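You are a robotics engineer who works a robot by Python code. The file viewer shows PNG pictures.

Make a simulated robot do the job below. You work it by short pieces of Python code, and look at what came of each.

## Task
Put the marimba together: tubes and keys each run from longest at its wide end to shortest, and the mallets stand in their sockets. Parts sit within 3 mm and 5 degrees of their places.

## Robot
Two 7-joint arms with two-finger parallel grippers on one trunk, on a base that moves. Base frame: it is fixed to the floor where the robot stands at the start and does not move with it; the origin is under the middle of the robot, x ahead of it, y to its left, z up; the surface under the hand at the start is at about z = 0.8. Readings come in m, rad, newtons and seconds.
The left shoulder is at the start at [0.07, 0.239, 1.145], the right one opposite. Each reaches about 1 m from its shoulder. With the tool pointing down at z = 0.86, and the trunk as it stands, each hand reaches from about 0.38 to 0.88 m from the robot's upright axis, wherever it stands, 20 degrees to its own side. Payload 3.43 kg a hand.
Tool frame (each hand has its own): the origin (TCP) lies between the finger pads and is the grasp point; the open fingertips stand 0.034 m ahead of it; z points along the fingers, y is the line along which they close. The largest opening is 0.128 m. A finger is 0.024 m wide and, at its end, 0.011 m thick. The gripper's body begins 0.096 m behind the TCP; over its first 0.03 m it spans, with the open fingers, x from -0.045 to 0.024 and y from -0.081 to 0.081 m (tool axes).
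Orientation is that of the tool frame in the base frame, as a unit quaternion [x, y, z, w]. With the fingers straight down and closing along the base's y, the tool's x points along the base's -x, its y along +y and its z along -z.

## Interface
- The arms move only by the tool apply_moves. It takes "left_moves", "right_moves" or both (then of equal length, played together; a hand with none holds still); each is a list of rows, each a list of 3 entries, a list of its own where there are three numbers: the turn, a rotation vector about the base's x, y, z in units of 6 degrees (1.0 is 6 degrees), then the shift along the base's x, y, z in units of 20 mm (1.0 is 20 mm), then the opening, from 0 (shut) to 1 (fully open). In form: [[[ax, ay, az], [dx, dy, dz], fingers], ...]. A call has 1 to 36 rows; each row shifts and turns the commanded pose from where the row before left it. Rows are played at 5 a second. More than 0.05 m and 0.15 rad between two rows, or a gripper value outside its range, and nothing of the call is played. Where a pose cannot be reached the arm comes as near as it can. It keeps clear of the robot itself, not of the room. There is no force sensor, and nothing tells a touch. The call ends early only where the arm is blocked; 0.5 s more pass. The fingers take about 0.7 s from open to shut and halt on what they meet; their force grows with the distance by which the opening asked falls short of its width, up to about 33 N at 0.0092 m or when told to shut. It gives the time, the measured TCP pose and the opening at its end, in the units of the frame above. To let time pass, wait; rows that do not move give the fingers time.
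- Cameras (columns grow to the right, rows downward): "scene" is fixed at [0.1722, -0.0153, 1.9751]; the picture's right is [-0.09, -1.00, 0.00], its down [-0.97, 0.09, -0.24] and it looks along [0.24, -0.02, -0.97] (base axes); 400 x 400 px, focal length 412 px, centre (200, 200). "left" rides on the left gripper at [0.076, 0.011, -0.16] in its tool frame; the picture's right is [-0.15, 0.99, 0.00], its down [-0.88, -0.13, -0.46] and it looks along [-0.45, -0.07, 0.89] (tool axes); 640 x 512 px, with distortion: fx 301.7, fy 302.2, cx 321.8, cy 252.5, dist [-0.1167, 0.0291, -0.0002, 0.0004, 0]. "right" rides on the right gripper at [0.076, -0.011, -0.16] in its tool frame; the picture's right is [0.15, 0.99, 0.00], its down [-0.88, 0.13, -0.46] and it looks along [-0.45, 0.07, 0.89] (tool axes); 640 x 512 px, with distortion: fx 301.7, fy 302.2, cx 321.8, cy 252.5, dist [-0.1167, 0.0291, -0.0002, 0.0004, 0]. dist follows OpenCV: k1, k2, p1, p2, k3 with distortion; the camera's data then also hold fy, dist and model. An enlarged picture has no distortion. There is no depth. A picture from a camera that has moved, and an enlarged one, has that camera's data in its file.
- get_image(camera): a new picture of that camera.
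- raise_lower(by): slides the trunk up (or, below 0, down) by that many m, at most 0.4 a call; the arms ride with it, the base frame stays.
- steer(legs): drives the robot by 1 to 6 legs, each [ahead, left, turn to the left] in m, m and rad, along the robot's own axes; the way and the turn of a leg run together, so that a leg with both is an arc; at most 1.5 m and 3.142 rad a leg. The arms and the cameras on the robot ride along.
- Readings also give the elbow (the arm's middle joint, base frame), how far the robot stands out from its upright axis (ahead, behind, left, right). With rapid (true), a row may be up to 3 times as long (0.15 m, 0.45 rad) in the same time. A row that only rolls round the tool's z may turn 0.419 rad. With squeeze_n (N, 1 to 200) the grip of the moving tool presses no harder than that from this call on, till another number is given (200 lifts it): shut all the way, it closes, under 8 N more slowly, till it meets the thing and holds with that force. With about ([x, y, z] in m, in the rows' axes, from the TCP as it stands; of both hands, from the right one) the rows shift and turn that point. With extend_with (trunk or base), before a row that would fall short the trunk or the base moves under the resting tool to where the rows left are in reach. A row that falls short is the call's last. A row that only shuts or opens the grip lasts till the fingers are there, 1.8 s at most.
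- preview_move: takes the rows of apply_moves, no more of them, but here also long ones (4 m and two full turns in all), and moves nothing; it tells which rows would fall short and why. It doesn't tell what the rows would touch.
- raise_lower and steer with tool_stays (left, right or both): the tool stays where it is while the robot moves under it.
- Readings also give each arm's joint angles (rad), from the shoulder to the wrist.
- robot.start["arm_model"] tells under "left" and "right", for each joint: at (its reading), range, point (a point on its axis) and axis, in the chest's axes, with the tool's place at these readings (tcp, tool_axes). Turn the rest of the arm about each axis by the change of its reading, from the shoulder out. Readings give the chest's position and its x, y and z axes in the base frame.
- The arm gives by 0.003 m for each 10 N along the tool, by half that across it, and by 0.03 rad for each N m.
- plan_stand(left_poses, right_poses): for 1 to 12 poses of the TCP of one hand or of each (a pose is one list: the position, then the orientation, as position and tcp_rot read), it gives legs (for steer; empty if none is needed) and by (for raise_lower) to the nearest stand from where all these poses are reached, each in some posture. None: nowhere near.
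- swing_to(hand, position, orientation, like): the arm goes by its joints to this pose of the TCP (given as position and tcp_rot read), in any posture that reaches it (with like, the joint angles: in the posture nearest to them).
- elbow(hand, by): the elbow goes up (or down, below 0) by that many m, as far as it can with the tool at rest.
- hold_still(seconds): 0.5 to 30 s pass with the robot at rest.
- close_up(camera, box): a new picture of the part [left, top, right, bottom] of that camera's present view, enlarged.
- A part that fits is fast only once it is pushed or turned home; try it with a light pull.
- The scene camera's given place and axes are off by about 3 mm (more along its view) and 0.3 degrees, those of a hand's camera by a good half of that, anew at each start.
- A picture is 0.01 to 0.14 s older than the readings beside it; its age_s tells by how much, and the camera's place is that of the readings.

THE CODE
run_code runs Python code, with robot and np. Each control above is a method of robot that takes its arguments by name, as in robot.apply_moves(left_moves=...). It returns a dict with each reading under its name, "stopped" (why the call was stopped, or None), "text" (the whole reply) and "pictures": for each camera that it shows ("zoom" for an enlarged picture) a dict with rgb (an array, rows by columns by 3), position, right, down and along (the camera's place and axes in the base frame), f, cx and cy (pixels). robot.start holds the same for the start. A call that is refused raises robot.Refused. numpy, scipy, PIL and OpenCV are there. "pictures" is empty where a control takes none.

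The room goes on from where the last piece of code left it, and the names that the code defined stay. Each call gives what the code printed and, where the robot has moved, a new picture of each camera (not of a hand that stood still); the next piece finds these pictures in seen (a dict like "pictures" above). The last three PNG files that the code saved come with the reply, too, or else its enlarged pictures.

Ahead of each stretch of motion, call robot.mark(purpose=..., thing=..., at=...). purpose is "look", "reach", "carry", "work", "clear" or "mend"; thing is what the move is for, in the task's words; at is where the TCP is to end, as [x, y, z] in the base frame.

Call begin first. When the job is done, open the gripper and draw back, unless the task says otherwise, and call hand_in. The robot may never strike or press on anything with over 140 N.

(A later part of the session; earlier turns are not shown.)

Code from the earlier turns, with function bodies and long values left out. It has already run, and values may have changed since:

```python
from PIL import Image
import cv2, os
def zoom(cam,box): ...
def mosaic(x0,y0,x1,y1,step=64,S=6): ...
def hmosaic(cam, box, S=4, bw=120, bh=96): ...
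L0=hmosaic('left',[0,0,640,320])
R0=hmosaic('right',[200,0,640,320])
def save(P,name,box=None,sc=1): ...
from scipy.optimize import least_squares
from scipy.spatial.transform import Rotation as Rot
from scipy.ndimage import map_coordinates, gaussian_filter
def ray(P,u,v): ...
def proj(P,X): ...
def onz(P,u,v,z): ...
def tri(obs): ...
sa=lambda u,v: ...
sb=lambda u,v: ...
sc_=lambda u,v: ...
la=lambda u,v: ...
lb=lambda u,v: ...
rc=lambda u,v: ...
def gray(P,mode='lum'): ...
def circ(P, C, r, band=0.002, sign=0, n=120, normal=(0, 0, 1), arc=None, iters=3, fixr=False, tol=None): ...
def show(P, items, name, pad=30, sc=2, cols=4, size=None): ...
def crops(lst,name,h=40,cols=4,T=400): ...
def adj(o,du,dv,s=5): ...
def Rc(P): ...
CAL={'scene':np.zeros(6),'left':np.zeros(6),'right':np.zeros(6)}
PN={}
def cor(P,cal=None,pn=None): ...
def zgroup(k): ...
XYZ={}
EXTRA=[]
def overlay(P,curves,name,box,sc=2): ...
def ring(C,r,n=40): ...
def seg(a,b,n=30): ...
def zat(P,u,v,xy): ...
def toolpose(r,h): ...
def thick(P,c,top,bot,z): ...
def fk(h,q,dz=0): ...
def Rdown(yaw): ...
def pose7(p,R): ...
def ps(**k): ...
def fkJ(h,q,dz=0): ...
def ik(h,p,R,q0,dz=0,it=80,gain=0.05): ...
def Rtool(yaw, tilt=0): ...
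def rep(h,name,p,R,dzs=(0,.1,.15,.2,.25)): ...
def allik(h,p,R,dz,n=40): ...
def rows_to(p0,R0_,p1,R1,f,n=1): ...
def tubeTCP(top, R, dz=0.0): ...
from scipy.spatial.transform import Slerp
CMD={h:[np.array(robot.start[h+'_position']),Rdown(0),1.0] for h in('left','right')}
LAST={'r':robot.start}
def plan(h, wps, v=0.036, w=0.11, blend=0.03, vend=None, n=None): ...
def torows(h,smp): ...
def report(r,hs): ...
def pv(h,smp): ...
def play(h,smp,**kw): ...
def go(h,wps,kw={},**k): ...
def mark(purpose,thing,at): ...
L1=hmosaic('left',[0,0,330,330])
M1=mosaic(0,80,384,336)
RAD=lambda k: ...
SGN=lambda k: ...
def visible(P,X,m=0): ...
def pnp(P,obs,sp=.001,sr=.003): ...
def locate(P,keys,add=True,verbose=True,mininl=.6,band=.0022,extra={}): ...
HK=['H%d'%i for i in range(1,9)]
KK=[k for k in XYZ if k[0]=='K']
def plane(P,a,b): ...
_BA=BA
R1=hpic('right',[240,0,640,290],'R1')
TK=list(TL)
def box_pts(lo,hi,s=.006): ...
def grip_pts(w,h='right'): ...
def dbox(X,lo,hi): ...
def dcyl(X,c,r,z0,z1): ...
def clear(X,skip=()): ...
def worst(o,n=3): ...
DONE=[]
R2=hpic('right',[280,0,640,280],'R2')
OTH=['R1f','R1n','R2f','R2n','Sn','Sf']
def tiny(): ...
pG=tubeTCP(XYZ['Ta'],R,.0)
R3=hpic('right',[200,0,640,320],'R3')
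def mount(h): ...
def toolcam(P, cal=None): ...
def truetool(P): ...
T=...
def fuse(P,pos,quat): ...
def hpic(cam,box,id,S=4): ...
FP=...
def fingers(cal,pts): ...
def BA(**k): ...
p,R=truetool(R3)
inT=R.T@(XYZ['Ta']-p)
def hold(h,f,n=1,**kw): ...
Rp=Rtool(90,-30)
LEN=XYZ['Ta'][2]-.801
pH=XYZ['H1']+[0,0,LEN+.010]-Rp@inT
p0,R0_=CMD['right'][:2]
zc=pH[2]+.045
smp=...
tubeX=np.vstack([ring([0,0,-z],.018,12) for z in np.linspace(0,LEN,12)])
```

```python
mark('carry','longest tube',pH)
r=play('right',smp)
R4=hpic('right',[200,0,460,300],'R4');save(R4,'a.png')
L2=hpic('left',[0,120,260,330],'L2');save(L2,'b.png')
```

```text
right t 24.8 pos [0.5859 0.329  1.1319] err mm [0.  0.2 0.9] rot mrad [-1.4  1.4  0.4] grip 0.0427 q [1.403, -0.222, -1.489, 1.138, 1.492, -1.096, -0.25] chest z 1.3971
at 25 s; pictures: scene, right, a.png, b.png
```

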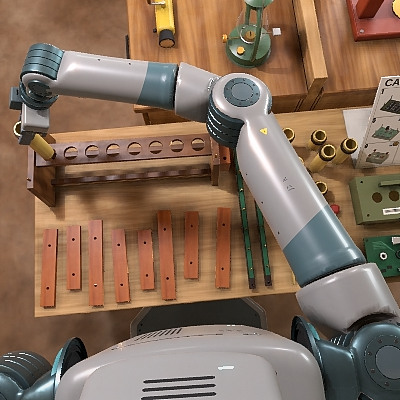

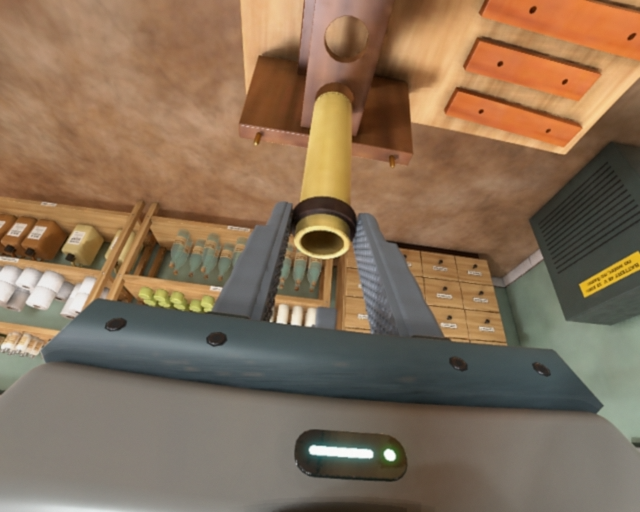

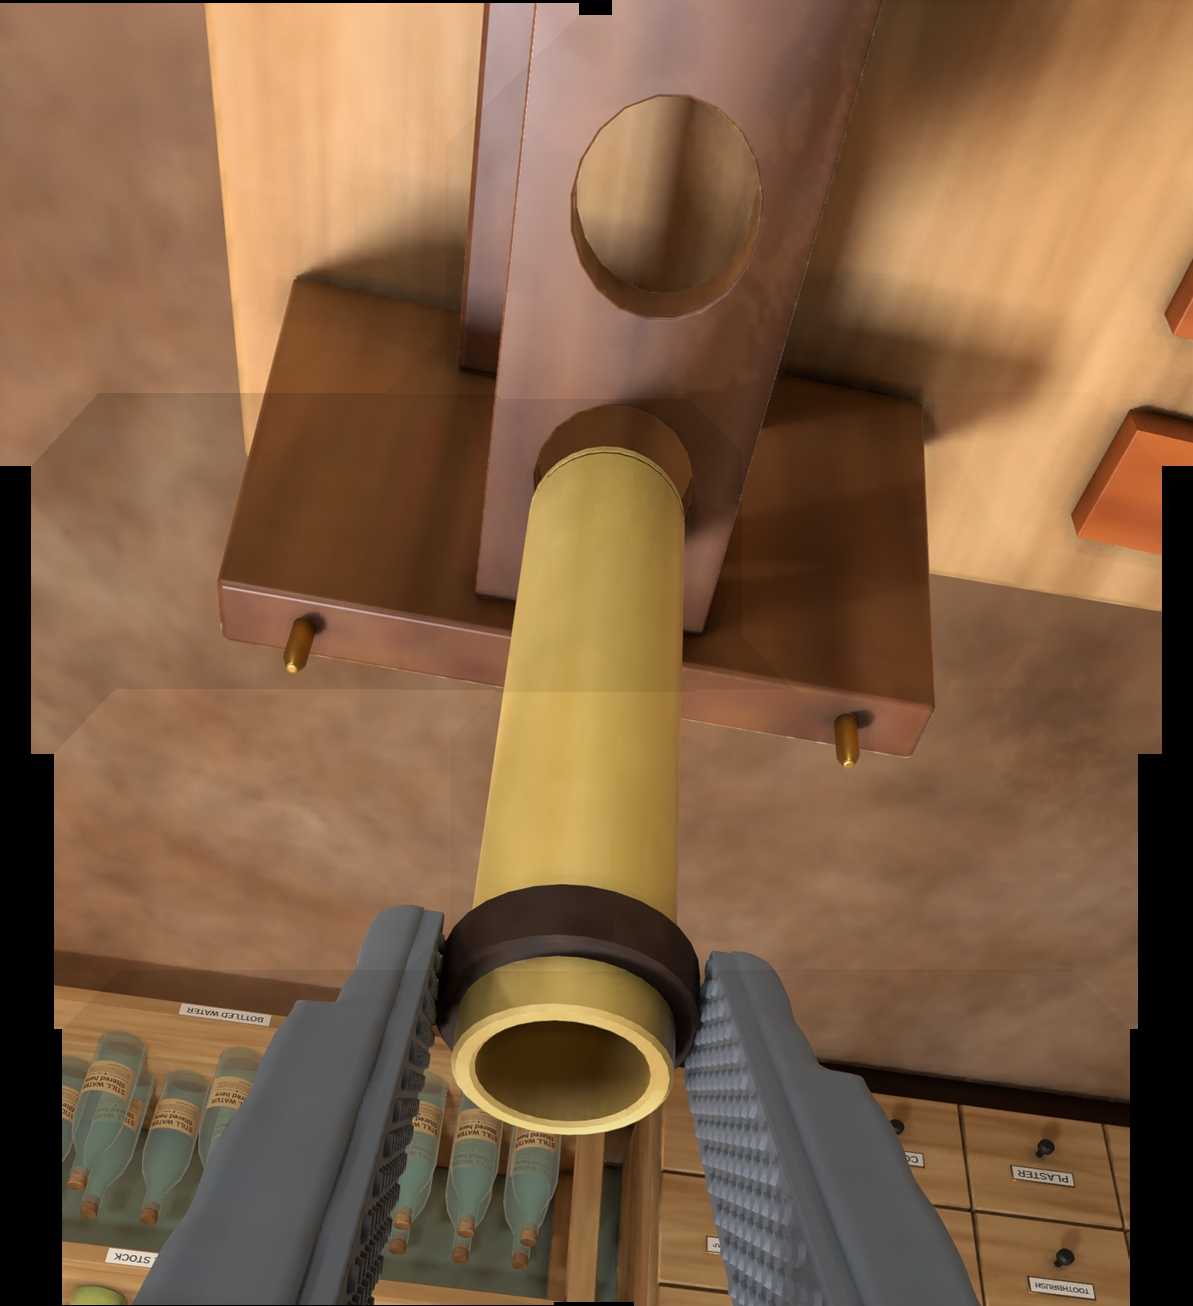

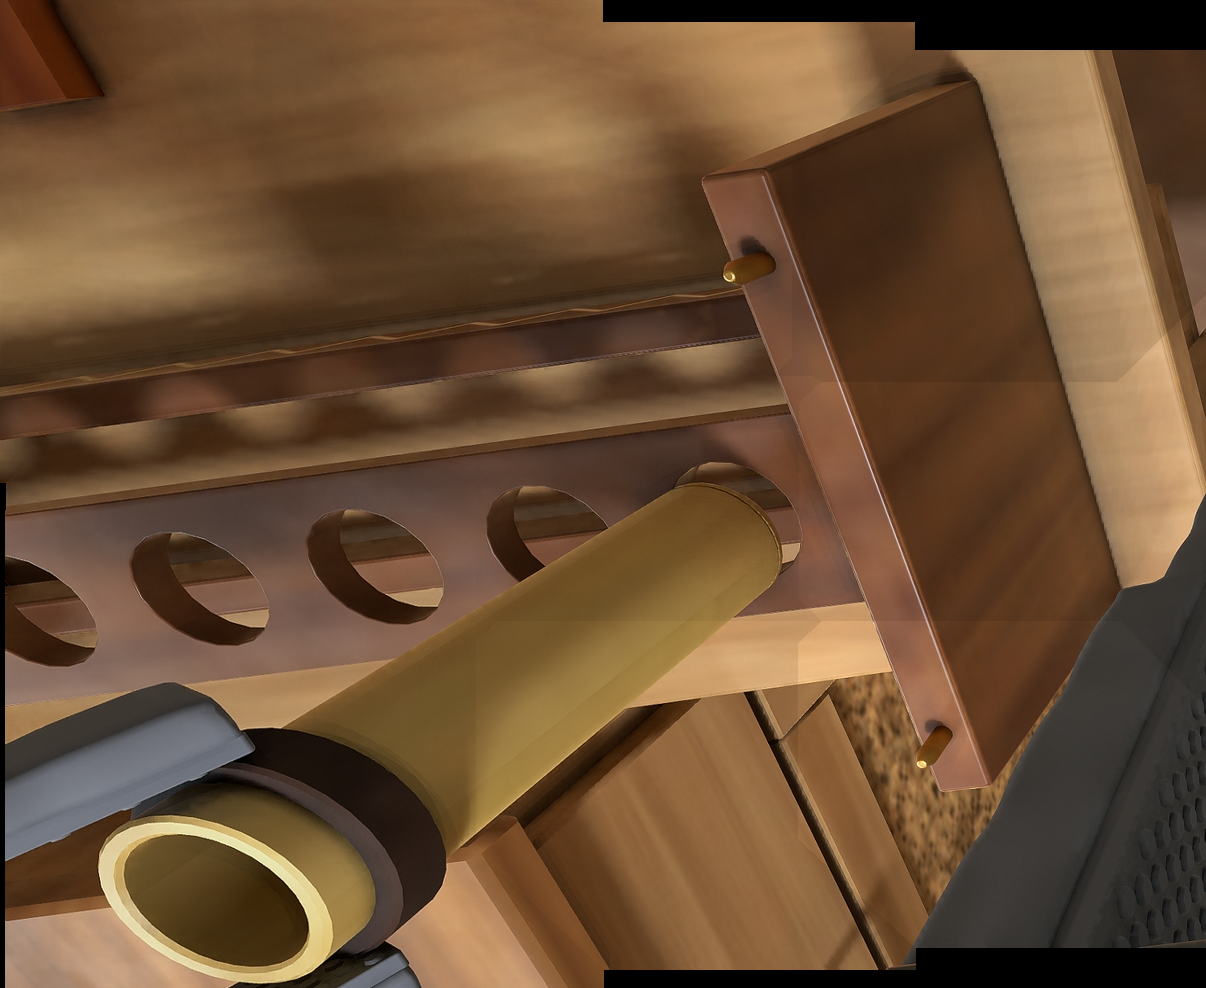

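```python
def C_(P):
    gray(P);return cor(P)
def edgesearch(P,uv,nrm,k,sign=0):
    G=gray(P);s=np.linspace(-k,k,int(8*k)+1)
    Q=uv[:,None,:]+nrm[:,None,:]*s[None,:,None]-.5
    V=np.stack([map_coordinates(G[...,c],[Q[...,1],Q[...,0]],order=1,mode='nearest') for c in range(3)],-1)
    D=np.gradient(V,axis=1)*4
    if isinstance(sign,np.ndarray): g=D@sign
    else: g=np.linalg.norm(D,axis=-1) if sign==0 else sign*D.sum(-1)/1.7
    g=gaussian_filter(g,(0,2));i=g.argmax(1)
    H,W=G.shape[:2]
    ok=(i>0)&(i<len(s)-1)&(g.max(1)>2.0)&(uv[:,0]>k)&(uv[:,0]<W-k)&(uv[:,1]>k)&(uv[:,1]<H-k)
    return uv+nrm*s[i][:,None],ok
def edgefit(pics,model,x0,sig,ks=(2.5,1.2,.6),name=None,pad=40,prior=None):
    # model(x,P) -> list of (points Nx3 along a curve, sign); ks in mm
    x=np.array(x0,float);xp=np.array(x0 if prior is None else prior,float)
    for k in ks:
        T=[]
        for P in pics:
            for j,(X,sg) in enumerate(model(x,P)):
                uv=proj(P,X);t=np.gradient(uv,axis=0);t/=np.linalg.norm(t,axis=1)[:,None]+1e-9;n=np.stack([t[:,1],-t[:,0]],1)
                mmpx=((X.mean(0)-P['position'])@P['along'])/P['f']*1000
                e,ok=edgesearch(P,uv,n,max(2,k/mmpx),sg);T.append((P,j,e,n,ok,mmpx))
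        def res(x):
            ms={id(P):model(x,P) for P in pics}
            return np.concatenate([(((proj(P,ms[id(P)][j][0])-e)*n).sum(1)*mmpx)[ok]/.15 for P,j,e,n,ok,mmpx in T]+[(x-xp)/sig])
        f=least_squares(res,x,x_scale=np.array(sig),loss='cauchy',f_scale=1.0 if k<1 else 2.5);x=f.x
    r=f.fun[:-len(x)]*.15
    sd=np.sqrt(np.diag(np.linalg.pinv(f.jac.T@f.jac)))
    if name:
        tiles=[]
        for P in pics:
            uv=proj(P,np.vstack([m[0] for m in model(x,P)]));lo=np.maximum(uv.min(0)-pad,0).astype(int);hi=np.minimum(uv.max(0)+pad,P['rgb'].shape[1::-1]).astype(int)
            s=min(800/(hi[1]-lo[1]),900/(hi[0]-lo[0]));im=cv2.resize(P['rgb'][lo[1]:hi[1],lo[0]:hi[0]],None,fx=s,fy=s,interpolation=cv2.INTER_CUBIC)
            for p in uv:q=(p-lo)*s;cv2.circle(im,(int(q[0]),int(q[1])),1,(0,255,255),-1)
            tiles.append(np.pad(im,((0,max(0,802-im.shape[0])),(0,4),(0,0)))[:802])
        Image.fromarray(np.hstack(tiles)).save(name)
    return x,sd,(np.abs(r)<.25).mean(),len(r)
TUBE=dict(r=.0178,ri=.01415,db=.002)
def tubemodel(L,free=False):
    def model(x,P):
        r=x[5] if free else TUBE['r'];db=x[6] if free else TUBE['db']
        top=x[:3];a=np.array([x[3],x[4],1.]);a/=np.linalg.norm(a)
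        c=P['position']-top;c=c-a*(c@a);D=np.linalg.norm(c);e1=c/D;e2=np.cross(a,e1)
        ph=np.arccos(r/D);out=[]
        hc=(P['position']-top)@a
        s0=min(L-.012,max(.04,.02+.02*hc/D))
        s=np.linspace(s0,L-.005,30)[:,None]
        for sg in(1,-1): out.append((top-a*s+r*(np.cos(ph)*e1+sg*np.sin(ph)*e2),0))
        th=np.linspace(-1.1,1.1,30)[:,None]
        out.append((top-a*(L-db)+r*(np.cos(th)*e1+np.sin(th)*e2),0))
        if P['cam']!='scene':
            th=np.linspace(0,6.2,50)[:,None]
            out.append((top-a*.0005+TUBE['ri']*(np.cos(th)*e1+np.sin(th)*e2),0))
        return out
    return model
LEN=XYZ['Ta'][2]-.800
x,sd,inl,n=edgefit([C_(R3),C_(L0),C_(M1)],tubemodel(LEN,True),[*XYZ['Ta'],0,0,.0178,.002],[.0005,.0005,.0001,.01,.01,.001,.003],name='a.png');print(x*1000,sd*1000,inl,n,XYZ['Ta']*1000)
TUBE.update(r=x[5],db=x[6])
R4=hpic('right',[200,0,640,300],'R4')
locate(R4,['H2']+KK+['KAn'],band=.003)
L2=hpic('left',[0,0,260,330],'L2');locate(L2,['H3','H4']+KK,band=.003)
M2=mosaic(0,110,128,174);M2['id']='M2';M2['cam']='scene'
p,R=truetool(R4);print('true-cmd',(p-CMD['right'][0])*1000,Rot.from_matrix(R@CMD['right'][1].T).as_rotvec()*1000)
for pics in([R4],[L2],[R4,L2,M2]):
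    x,sd,inl,n=edgefit([C_(P) for P in pics],tubemodel(LEN),[*(p+R@inT),0,0],[.002]*3+[.02]*2,name='b.png')
    bot=x[:3]-np.array([x[3],x[4],1])*LEN
    print('top-H',(x[:3]-XYZ['H1'])*1000,'bot-H',(bot-XYZ['H1'])*1000,'tilt',x[3:]*1000,inl,n)
```

```text
[ 663.7633 -298.396   959.9558   -0.1283    1.2779   18.0101    4.1853] [0.0272 0.0285 0.0279 0.3269 0.2973 0.016  0.0767] 0.8735632183908046 348 [ 663.7271 -298.3828  959.5027]
R4 pose corr [ 0.   0.   1.8  0.3 -0.3 -1.3] n 7 rms 0.07 {} ['H2', 'KAf', 'KBf', 'KBn', 'KCf', 'KCn', 'KAn']
L2 pose corr [-0.  -0.1  0.6  0.5  0.1  0. ] n 6 rms 0.02 {} ['H3', 'H4', 'KAf', 'KBf', 'KCf', 'KDf']
true-cmd [-0.3138  1.7259 -0.2903] [-1.8572 -0.236   0.2683]
top-H [ -0.3846   1.896  169.0683] bot-H [0.7676 1.3328 9.5656] tilt [-7.2238  3.5309] 1.0 140
top-H [  0.0389   0.9139 168.2611] bot-H [0.648  1.5125 8.7584] tilt [-3.8191 -3.753 ] 0.968 125
top-H [ -0.4001   1.9399 168.9948] bot-H [0.7271 1.3389 9.4921] tilt [-7.0664  3.768 ] 0.9340974212034384 349
at 25 s; pictures: a.png
```

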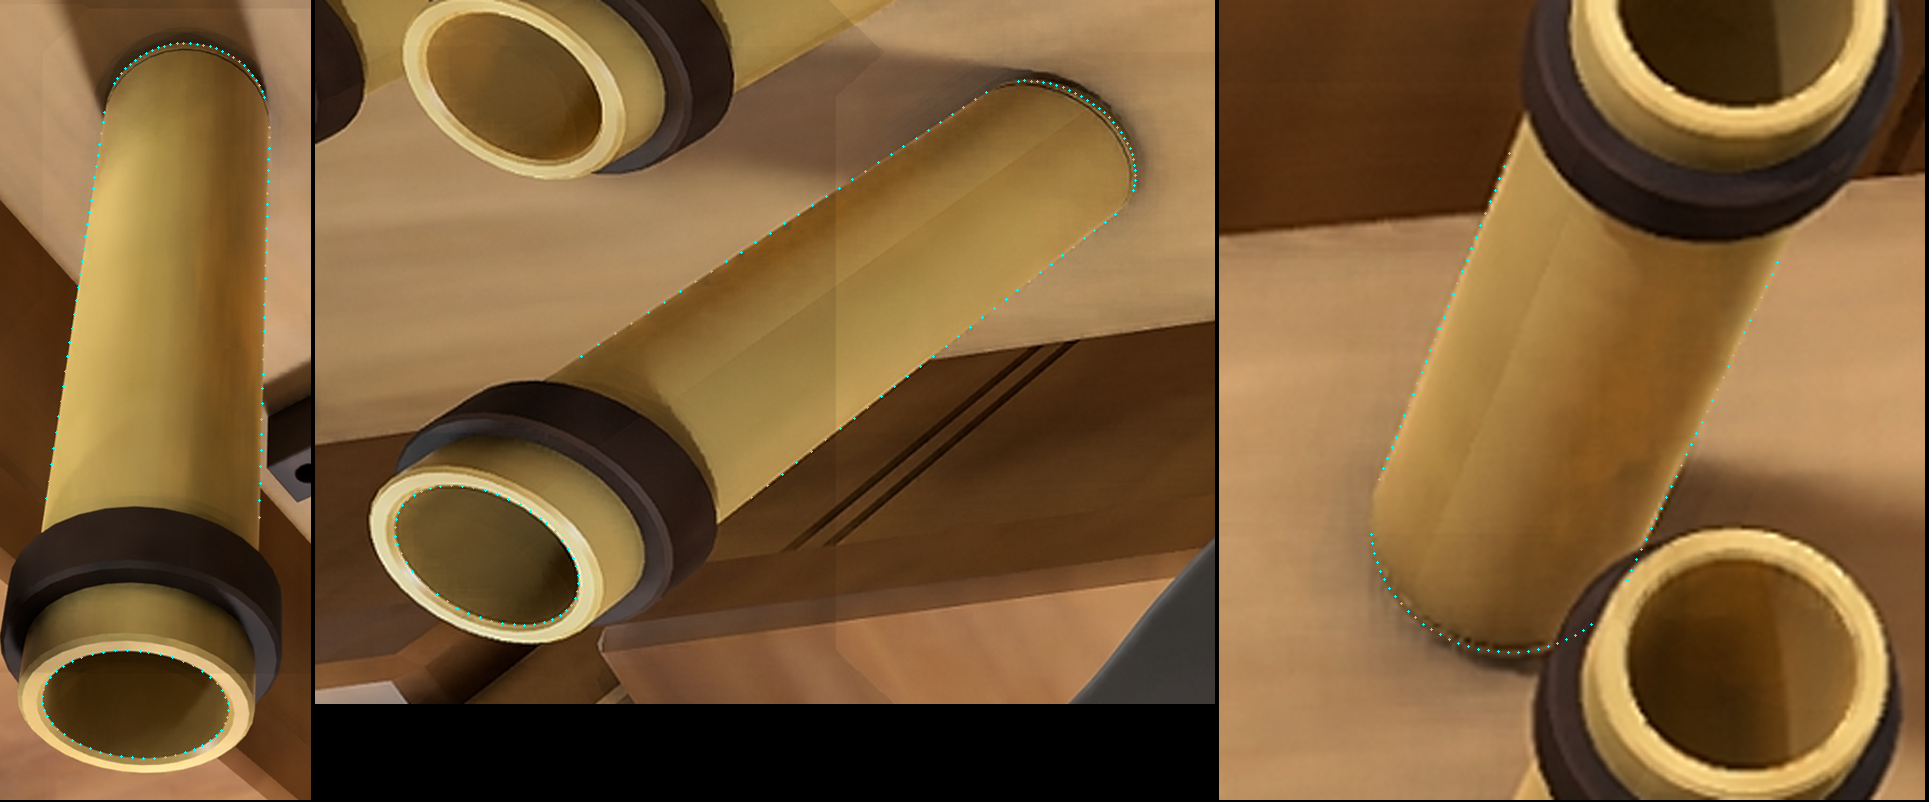

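```python
def lower_tube(h,x,LEN,H,gap,name):
    top=x[:3];bot=top-np.array([x[3],x[4],1])*LEN
    p0,R,_=CMD[h]
    d1=H-bot;d1[2]=-(bot[2]-H[2])*0.55
    d2=H-top+[0,0,.020+gap]
    d3=d1.copy();d3[2]=H[2]-bot[2]-.014
    mark('carry',name,p0+d2)
    s1=plan(h,[(p0+d1,R,None),(p0+d3,R,None)],v=.008,blend=.002,vend=.5)
    sv=CMD[h];CMD[h]=[s1[-1][0],R,sv[2]]
    s2=plan(h,[(p0+d2,R,None)],v=.022);CMD[h]=sv
    return play(h,s1+s2)
r=lower_tube('right',x,LEN,XYZ['H1'],.0045,'longest tube')
R5=hpic('right',[240,60,420,290],'R5');save(R5,'a.png')
L3=hpic('left',[0,120,260,330],'L3');PN['L3']=PN['L2'];L3.update({k:L2[k] for k in('position','right','down','along')});save(L3,'b.png')
Q=C_(L3);C,r_,inl=circ(Q,XYZ['H1']+[0,0,.024],.01415,.002,sign=1);print((C-XYZ['H1'])*1000,r_,inl)
```

```text
right t 27.7 pos [0.5856 0.3282 0.9862] err mm [-0.7  1.3 -0.3] rot mrad [-1.4 -1.4 -0.4] grip 0.0427 q [1.199, -0.255, -1.578, 0.974, 1.412, -0.948, -0.391] chest z 1.3962
[-0.0767  0.0117 24.    ] 0.014176722326880666 1.0
at 28 s; pictures: scene, right, a.png, b.png
```

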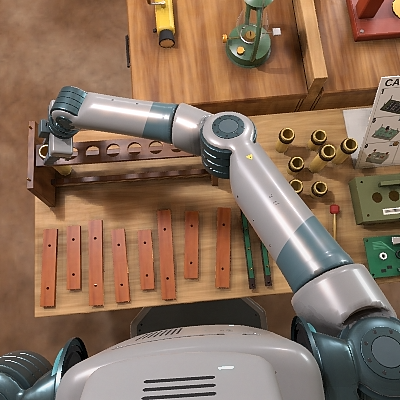

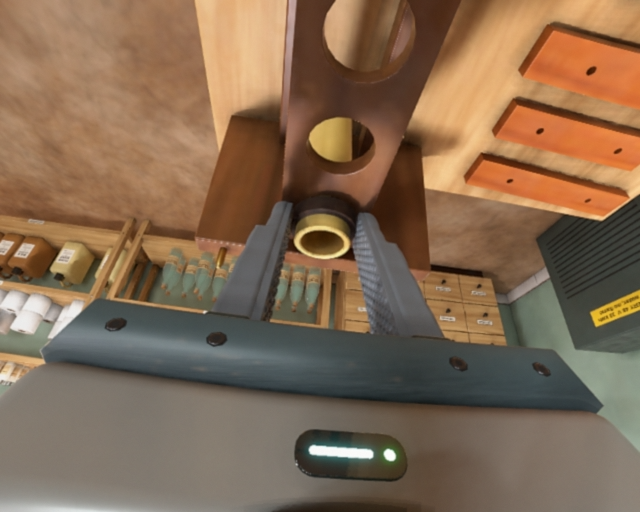

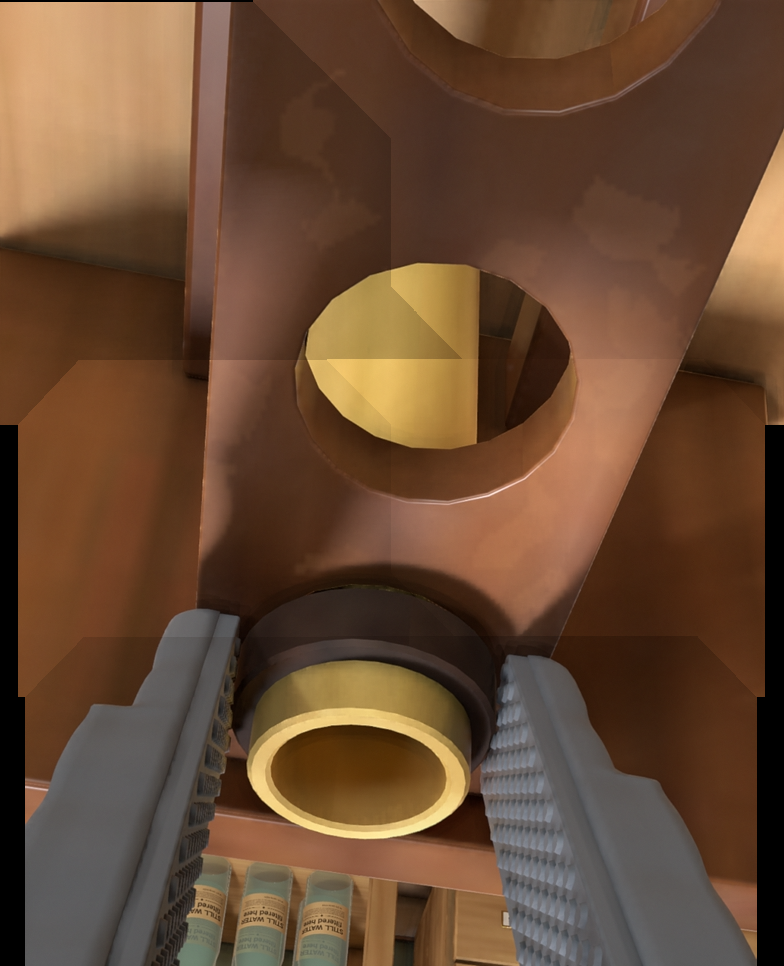

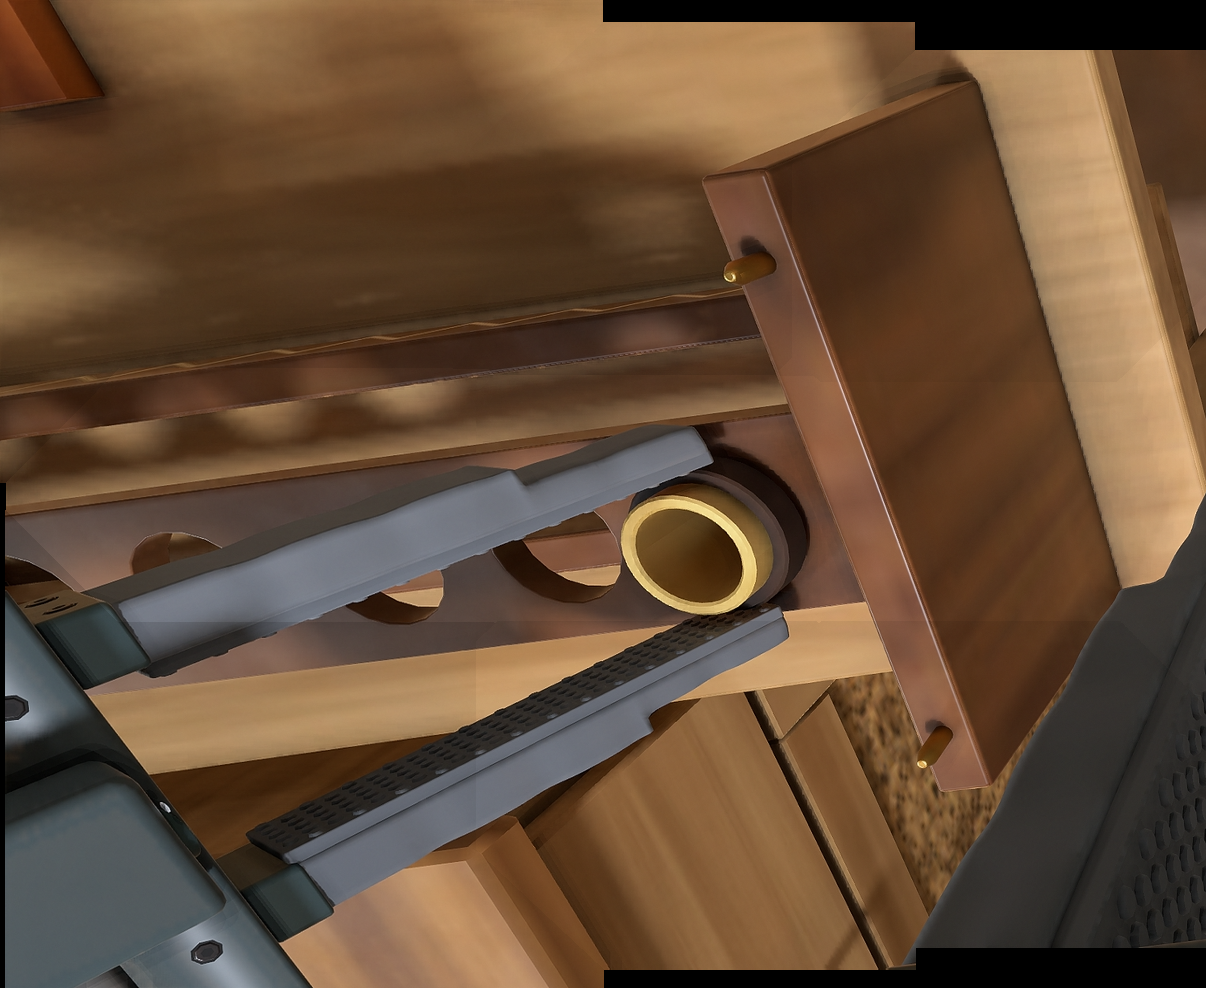

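```python
sd=BA(verbose=False)
def pathclear(h,smp,skip=(),w=None):
    o={}
    for p,R,f in smp:
        for k,v in clear(grip_pts(w or f*.128)@R.T+p,skip).items():o[k]=min(o.get(k,9),v)
    return worst(o,4)
def reach_tube(k,yaw,tilt,name,prev=None,prevname=None,w=.062):
    if prev:
        mark('clear',prevname,CMD['right'][0]+[0,0,.05]);hold('right',w);DONE.append(prev)
    R=Rtool(yaw,tilt);pG=tubeTCP(XYZ[k],R,0.0 if tilt else .0015)
    p0,R0_,_=CMD['right']
    zt=max(1.05,pG[2]+.07)
    wps=[([p0[0],p0[1]-.01,zt],R0_,w),([pG[0],pG[1],max(pG[2]+.075,1.03)],R,w),(pG,R,w)]
    if p0[1]>0: wps.insert(1,([p0[0]*.5+pG[0]*.5,-.13,zt],Rot.from_matrix(R0_).as_matrix() if False else Slerp([0,1],Rot.from_matrix([R0_,R]))((p0[1]+.13)/(p0[1]-pG[1])).as_matrix(),w))
    smp=plan('right',wps,blend=.045,v=.04)
    t=pv('right',smp);c=pathclear('right',smp,[k,prev]);print(len(smp),t,c)
    assert 'fall short' not in t and c[0][1]>3
    mark('reach',name,pG);play('right',smp)
NP=[10]
def newpic(cam,box):
    NP[0]+=1;return hpic(cam,box,cam[0].upper()+str(NP[0]))
def check_grasp(k):
    P=newpic('right',[100,0,560,300]);save(P,'a.png',sc=.5)
    locate(P,[t for t in TK if t not in DONE]+OTH+HK[5:]+KK,band=.003)
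    p,R=truetool(P);print('true-cmd',(p-CMD['right'][0])*1000,Rot.from_matrix(R@CMD['right'][1].T).as_rotvec()*1000)
    inT=R.T@(XYZ[k]-p);print('tube top in tool',inT*1000);return inT
reach_tube('Te',70,-25,'second longest tube','Ta','longest tube')
inT=check_grasp('Te')
```

```text
right t 28.2 pos [0.5859 0.3287 0.9867] err mm [-0.4  1.8  0.2] rot mrad [-1.4  1.4  0.4] grip 0.0617 q [1.199, -0.258, -1.576, 0.969, 1.414, -0.949, -0.394] chest z 1.3962
24 every row is in reach [('rack', 11), ('wide', 26), ('Td', 27), ('pins', 34)]
right t 34.2 pos [ 0.5268 -0.4014  0.9541] err mm [ 2.2  0.5 -0.2] rot mrad [ 5.2 -0.3 -1.6] grip 0.0617 q [1.152, 1.25, -1.665, 1.772, 1.688, -0.792, -0.85] chest z 1.3923
R11 pose corr [ 0.7 -0.5 -0.3  1.9  2.4  0.6] n 8 rms 0.06 {} ['Te', 'Td', 'Tb', 'Tg', 'Tc', 'Th', 'KHf', 'KHn']
true-cmd [ 0.3192 -0.6657 -0.8096] [ 3.1891  2.379  -0.1362]
tube top in tool [-4.2282  0.4887 15.3691]
at 34 s; pictures: scene, right, a.png
```

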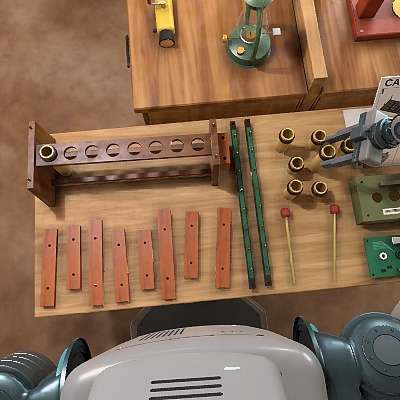

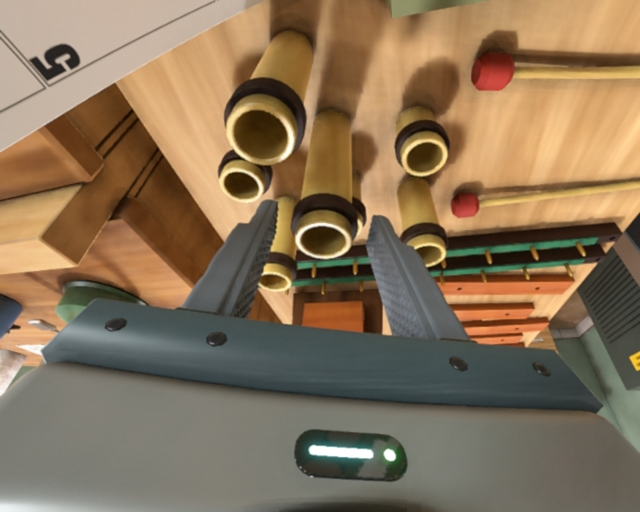

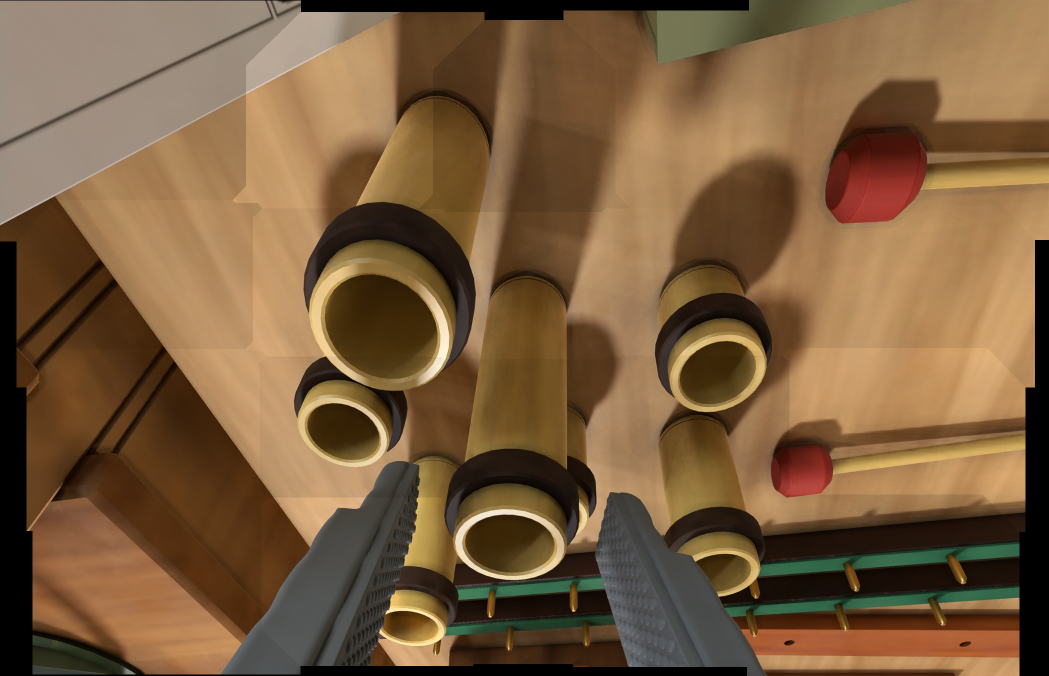

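```python
ZT=.800
def carry_tube(k,i,tilt,inT,name,lift=None):
    mark('reach',name,CMD['right'][0]);r=hold('right',0.0)
    assert .040<r['right_grip_width']<.046
    Rp=Rtool(90,tilt);LEN=XYZ[k][2]-ZT;inT=inT.copy();inT[1]=0;H=XYZ['H%d'%i]
    pH=H+[0,0,LEN+.009]-Rp@inT
    p0,R0_=CMD['right'][:2];zc=pH[2]+.043
    rest=[XYZ[t][2] for t in TK if t not in DONE and t!=k]
    lift=lift or (max(rest+[.85])-ZT+.035)
    Rm=Slerp([0,1],Rot.from_matrix([R0_,Rp]))(.6).as_matrix()
    wps=[([p0[0],p0[1],p0[2]+lift],R0_,None),([.4*p0[0]+.6*pH[0],-.17,zc],Rm,None),([pH[0],pH[1]-.012,zc],Rp,None),(pH,Rp,None)]
    smp=plan('right',wps,blend=.035,v=.038)
    tubeX=np.vstack([ring([0,0,-z],.018,12) for z in np.linspace(0,LEN,12)])
    o={}
    for p,R,f in smp:
        for kk,v in clear(tubeX+p+R@inT,[k]).items():o[kk]=min(o.get(kk,9),v)
    o.pop('table')
    t=pv('right',smp);c=worst(o,4);c2=pathclear('right',smp,[k],.044);print(len(smp),t,c,c2)
    assert 'fall short' not in t and c[0][1]>5 and c2[0][1]>3
    mark('carry',name,pH);play('right',smp)
    return measure_tube(k,i,inT)
def measure_tube(k,i,inT):
    LEN=XYZ[k][2]-ZT;H=XYZ['H%d'%i]
    P=newpic('right',[200,0,640,300])
    locate(P,HK[i:]+KK+['KAn','Sn','Sf'],band=.003)
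    p,R=truetool(P);print('true-cmd',(p-CMD['right'][0])*1000,Rot.from_matrix(R@CMD['right'][1].T).as_rotvec()*1000)
    x,sd,inl,n=edgefit([C_(P)],tubemodel(LEN),[*(p+R@inT),0,0],[.002]*3+[.02]*2,name='b.png',pad=100)
    bot=x[:3]-np.array([x[3],x[4],1])*LEN
    print('top-H',(x[:3]-H)*1000,'bot-H',(bot-H)*1000,'tilt',x[3:]*1000,inl,n,'sd',sd*1000)
    top=R.T@(x[:3]-p);low=max((R@(np.array([s*.012,0,.034])-top))[2]*-1 for s in(1,-1))
    print('finger corner below top',low*1000)
    save(P,'a.png',sc=.5)
    return x,LEN,H,max(.0005,low-.020+.0012)
res=carry_tube('Te',2,-25,inT,'second longest tube')
```

```text
right t 35.2 pos [ 0.5269 -0.4011  0.9541] err mm [ 2.3  0.8 -0.2] rot mrad [ 2.9  2.9 -1.1] grip 0.042 q [1.154, 1.25, -1.665, 1.772, 1.688, -0.794, -0.846] chest z 1.3923
26 every row is in reach [('rack', 9), ('u1', 16), ('pins', 26), ('Tf', 27)] [('Td', 32), ('Tc', 54), ('card', 57), ('Tg', 75)]
right t 41.7 pos [0.585  0.2777 1.112 ] err mm [ 0.3  0.3 -0.6] rot mrad [ 2.8 -0.   0. ] grip 0.042 q [1.435, -0.131, -1.566, 1.257, 1.515, -1.115, -0.201] chest z 1.3974
R12 pose corr [ 0.5  1.7  1.   0.9  0.3 -0.6] n 9 rms 0.06 {} ['H3', 'KAf', 'KBf', 'KBn', 'KCf', 'KCn', 'KDf', 'KDn', 'KAn']
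true-cmd [-0.5504  1.4567  0.4889] [ 1.6283 -0.6934 -0.0333]
top-H [ -0.5216   1.4895 151.6861] bot-H [-1.083   2.1599 10.3086] tilt [ 3.9706 -4.7418] 0.9307692307692308 130 sd [0.0353 0.187  0.1643 0.4404 1.0206]
finger corner below top 24.557526177899234
at 42 s; pictures: scene, right, b.png, a.png
```

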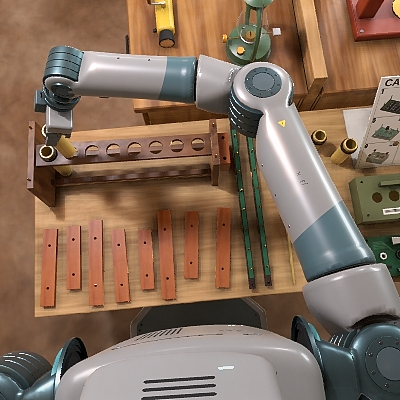

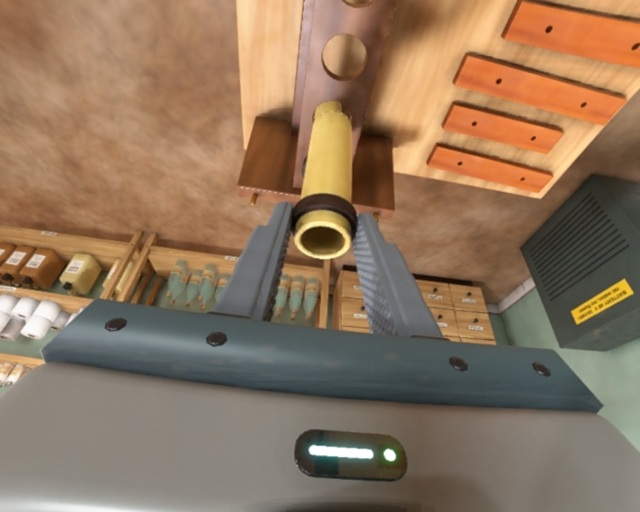

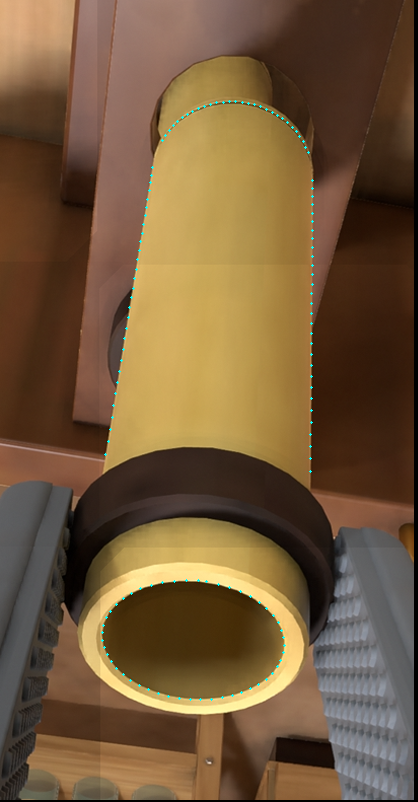

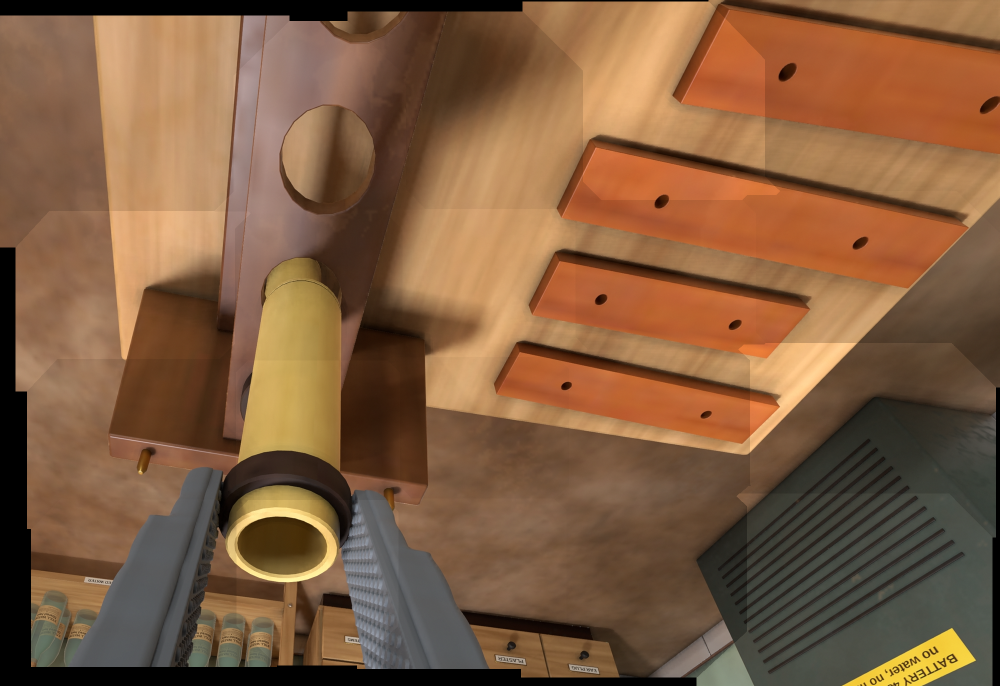

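```python
def seat_tube(res,i,name):
    x,LEN,H,gap=res
    lower_tube('right',x,LEN,H,gap,name)
    P=newpic('right',[200,0,640,300]);locate(P,HK[i:]+KK+['KAn','Sn','Sf'],band=.003)
    C,r_,inl=circ(C_(P),H+[0,0,.0195+gap],.01415,.002,sign=1);print('seated rim - H',(C-H)*1000,r_*1000,inl)
    save(P,'a.png',sc=.5)
    return np.linalg.norm((C-H)[:2])<.0025 and inl>.6
ok=seat_tube(res,2,'second longest tube');print(ok)
DONE.append('Te')
for t in(0,-10,-15):
    for yaw in(-30,0,45,75,90,110):
        R=Rtool(yaw,t);p=tubeTCP(XYZ['Td'],R,.001)
        print(t,yaw,worst(clear(grip_pts(.058)@R.T+p,['Td'])))
DONE.remove('Te')
```

```text
right t 44.5 pos [0.5858 0.277  0.9873] err mm [0.6 1.1 0.7] rot mrad [-1.6  1.1  1.7] grip 0.042 q [1.278, -0.162, -1.672, 1.122, 1.456, -0.979, -0.3] chest z 1.3939
R13 pose corr [-0.8  0.6 -0.4  1.9  2.3  1.9] n 8 rms 0.03 {} ['H3', 'KAf', 'KBf', 'KBn', 'KCf', 'KCn', 'KDf', 'KAn']
seated rim - H [ 0.9929  0.0766 25.2575] 14.215193756765528 1.0
True
0 -30 [('card', 22), ('Tc', 34), ('box', 40)]
0 0 [('card', 5), ('Tc', 37), ('box', 51)]
0 45 [('card', 7), ('box', 48), ('Tc', 59)]
0 75 [('card', 19), ('box', 39), ('Tc', 51)]
0 90 [('card', 16), ('box', 37), ('Tc', 43)]
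0 110 [('Tc', 35), ('box', 37), ('card', 40)]
-10 -30 [('card', 21), ('Tc', 35), ('box', 39)]
-10 0 [('card', 5), ('Tc', 38), ('box', 51)]
-10 45 [('card', 7), ('box', 49), ('Tc', 59)]
-10 75 [('card', 14), ('box', 38), ('Tc', 51)]
-10 90 [('card', 9), ('box', 36), ('Tc', 43)]
-10 110 [('card', 19), ('Tc', 36), ('box', 37)]
-15 -30 [('card', 21), ('Tc', 35), ('box', 39)]
-15 0 [('card', 5), ('Tc', 39), ('box', 51)]
-15 45 [('card', 7), ('box', 49), ('Tc', 59)]
-15 75 [('card', 11), ('box', 38), ('Tc', 51)]
-15 90 [('card', 6), ('box', 35), ('Tc', 44)]
-15 110 [('card', 8), ('box', 36), ('Tc', 37)]
at 44 s; pictures: scene, right, a.png
```

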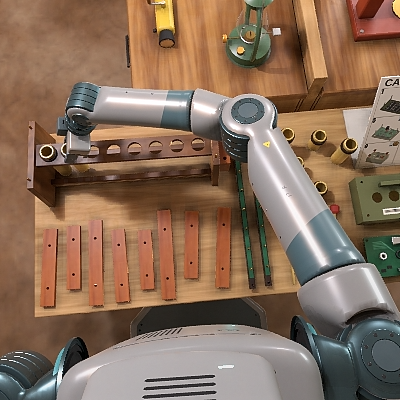

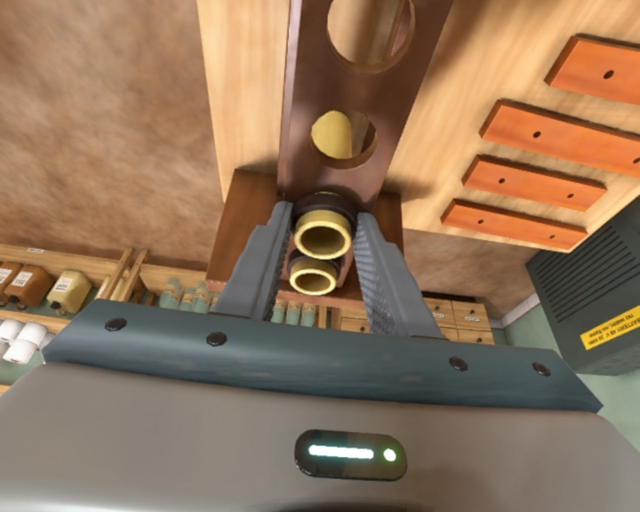

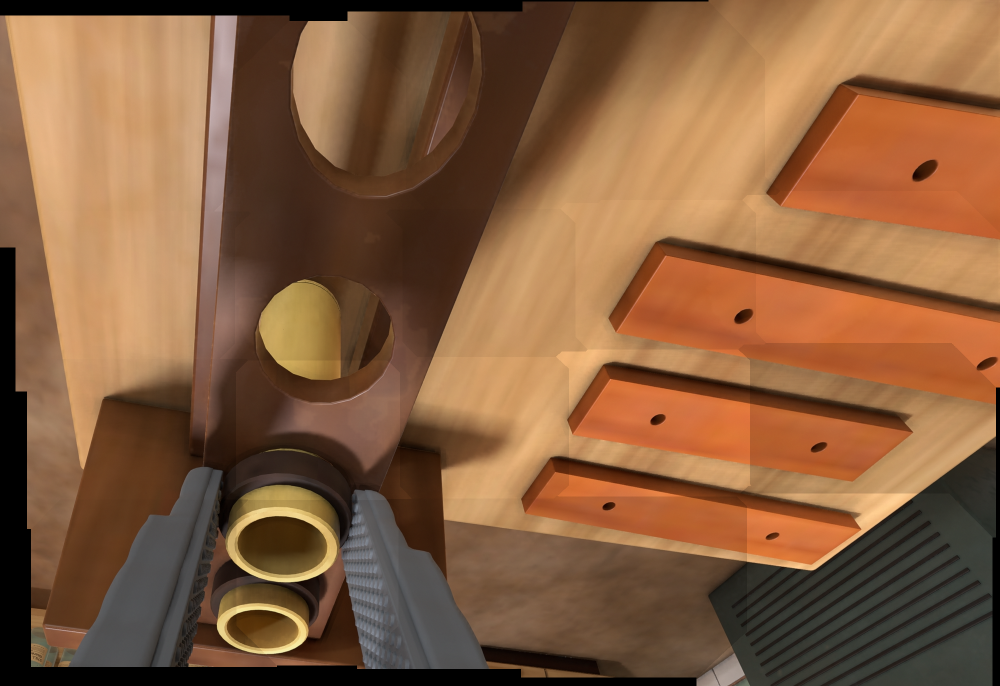

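```python
R=Rtool(90,0);H=XYZ['H3']
smp=plan('right',[(tubeTCP(H+[0,0,.18],R),R,None),(tubeTCP(H+[0,0,.02],R),R,None)]);t=pv('right',smp);print(t)
assert 'fall short' not in t
reach_tube('Td',105,0,'third longest tube','Te','second longest tube')
inT=check_grasp('Td')
```

```text
every row is in reach
right t 45.2 pos [0.5864 0.2758 0.9869] err mm [ 1.2 -0.1  0.3] rot mrad [-4.4  3.8  2.3] grip 0.0622 q [1.278, -0.161, -1.672, 1.122, 1.457, -0.981, -0.302] chest z 1.3939
25 every row is in reach [('rack', 10), ('u1', 33), ('card', 33), ('pins', 34)]
right t 51.3 pos [ 0.5466 -0.4615  0.9396] err mm [-0.6 -0.6 -1.3] rot mrad [ 2.4  3.2 -0.8] grip 0.0622 q [1.353, 1.1, -1.874, 1.663, 1.41, -1.087, -1.213] chest z 1.3948
R14 pose corr [ 0.3 -0.3 -0.   0.5  0.6  0. ] n 1 rms 0.0 {} ['Td']
true-cmd [-0.471  -1.1692 -1.5243] [ 1.1515  3.0941 -1.1786]
tube top in tool [-0.9817 -0.794  13.9755]
at 51 s; pictures: scene, right, a.png
```

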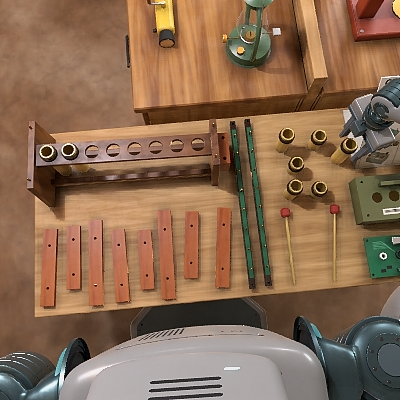

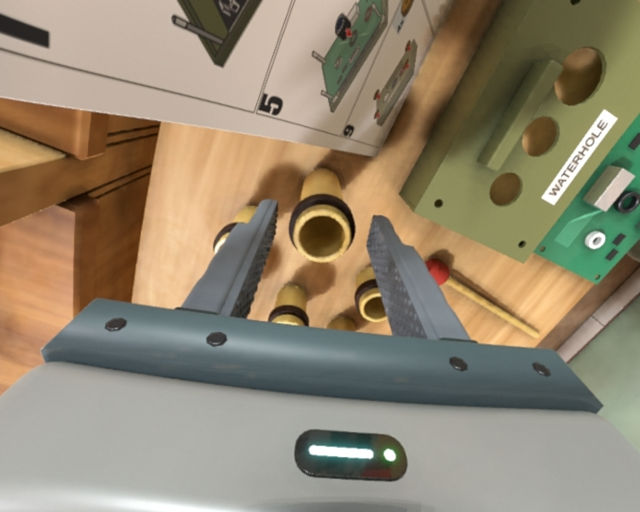

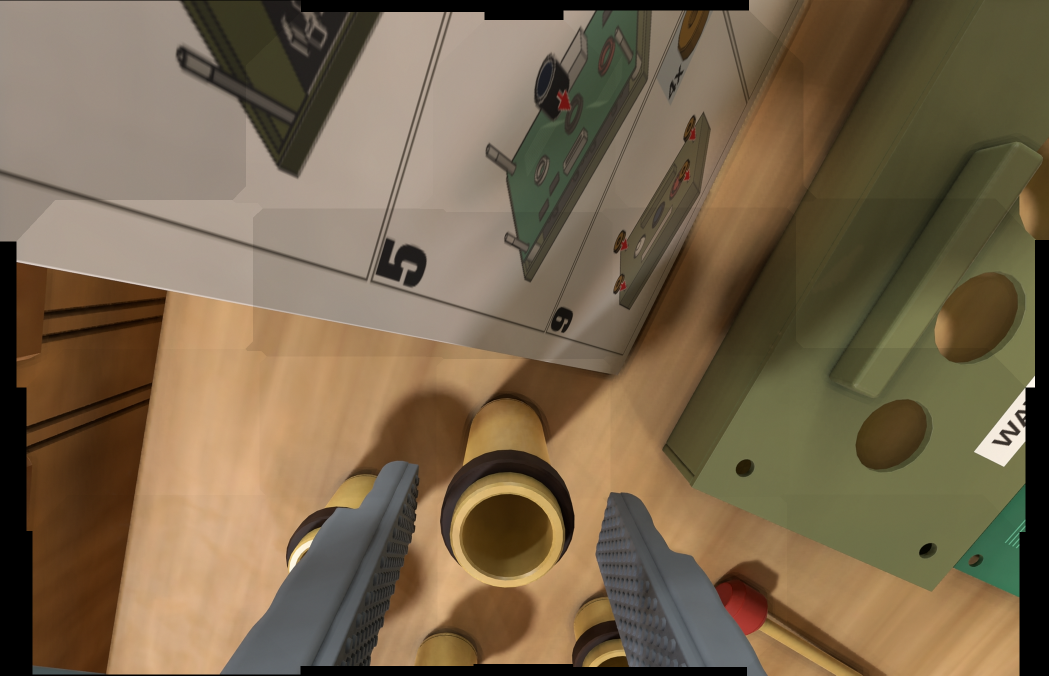

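```python
res=carry_tube('Td',3,0,inT,'third longest tube')
```

```text
right t 52.3 pos [ 0.5467 -0.4607  0.9398] err mm [-0.5  0.2 -1.1] rot mrad [-0.7  5.6 -3.6] grip 0.0412 q [1.354, 1.098, -1.874, 1.663, 1.412, -1.089, -1.211] chest z 1.3948
26 every row is in reach [('rack', 9), ('u2', 16), ('card', 27), ('pins', 28)] [('card', 35), ('Tc', 47), ('box', 49), ('Th', 99)]
right t 58.6 pos [0.585  0.232  1.0979] err mm [ 1.6  1.2 -0.6] rot mrad [ 2.8 -0.   2.8] grip 0.0412 q [1.536, -0.278, -1.702, 1.068, 1.599, -1.442, -0.227] chest z 1.3965
R15 pose corr [-0.   0.7  0.9  0.6  3.2  1.7] n 15 rms 0.06 {} ['H4', 'H5', 'KAf', 'KBf', 'KBn', 'KCf', 'KCn', 'KDf', 'KDn', 'KEf', 'KEn', 'KFf', 'KFn', 'KGn', 'KAn']
true-cmd [ 0.6009  1.6516 -0.9849] [1.8443 3.7337 2.7977]
top-H [  0.3829   1.2584 133.7767] bot-H [1.298  1.4034 8.3282] tilt [-7.2942 -1.1562] 0.9 130 sd [0.053  0.1221 0.2559 0.5632 0.8591]
finger corner below top 20.359367770439306
at 59 s; pictures: scene, right, b.png, a.png
```

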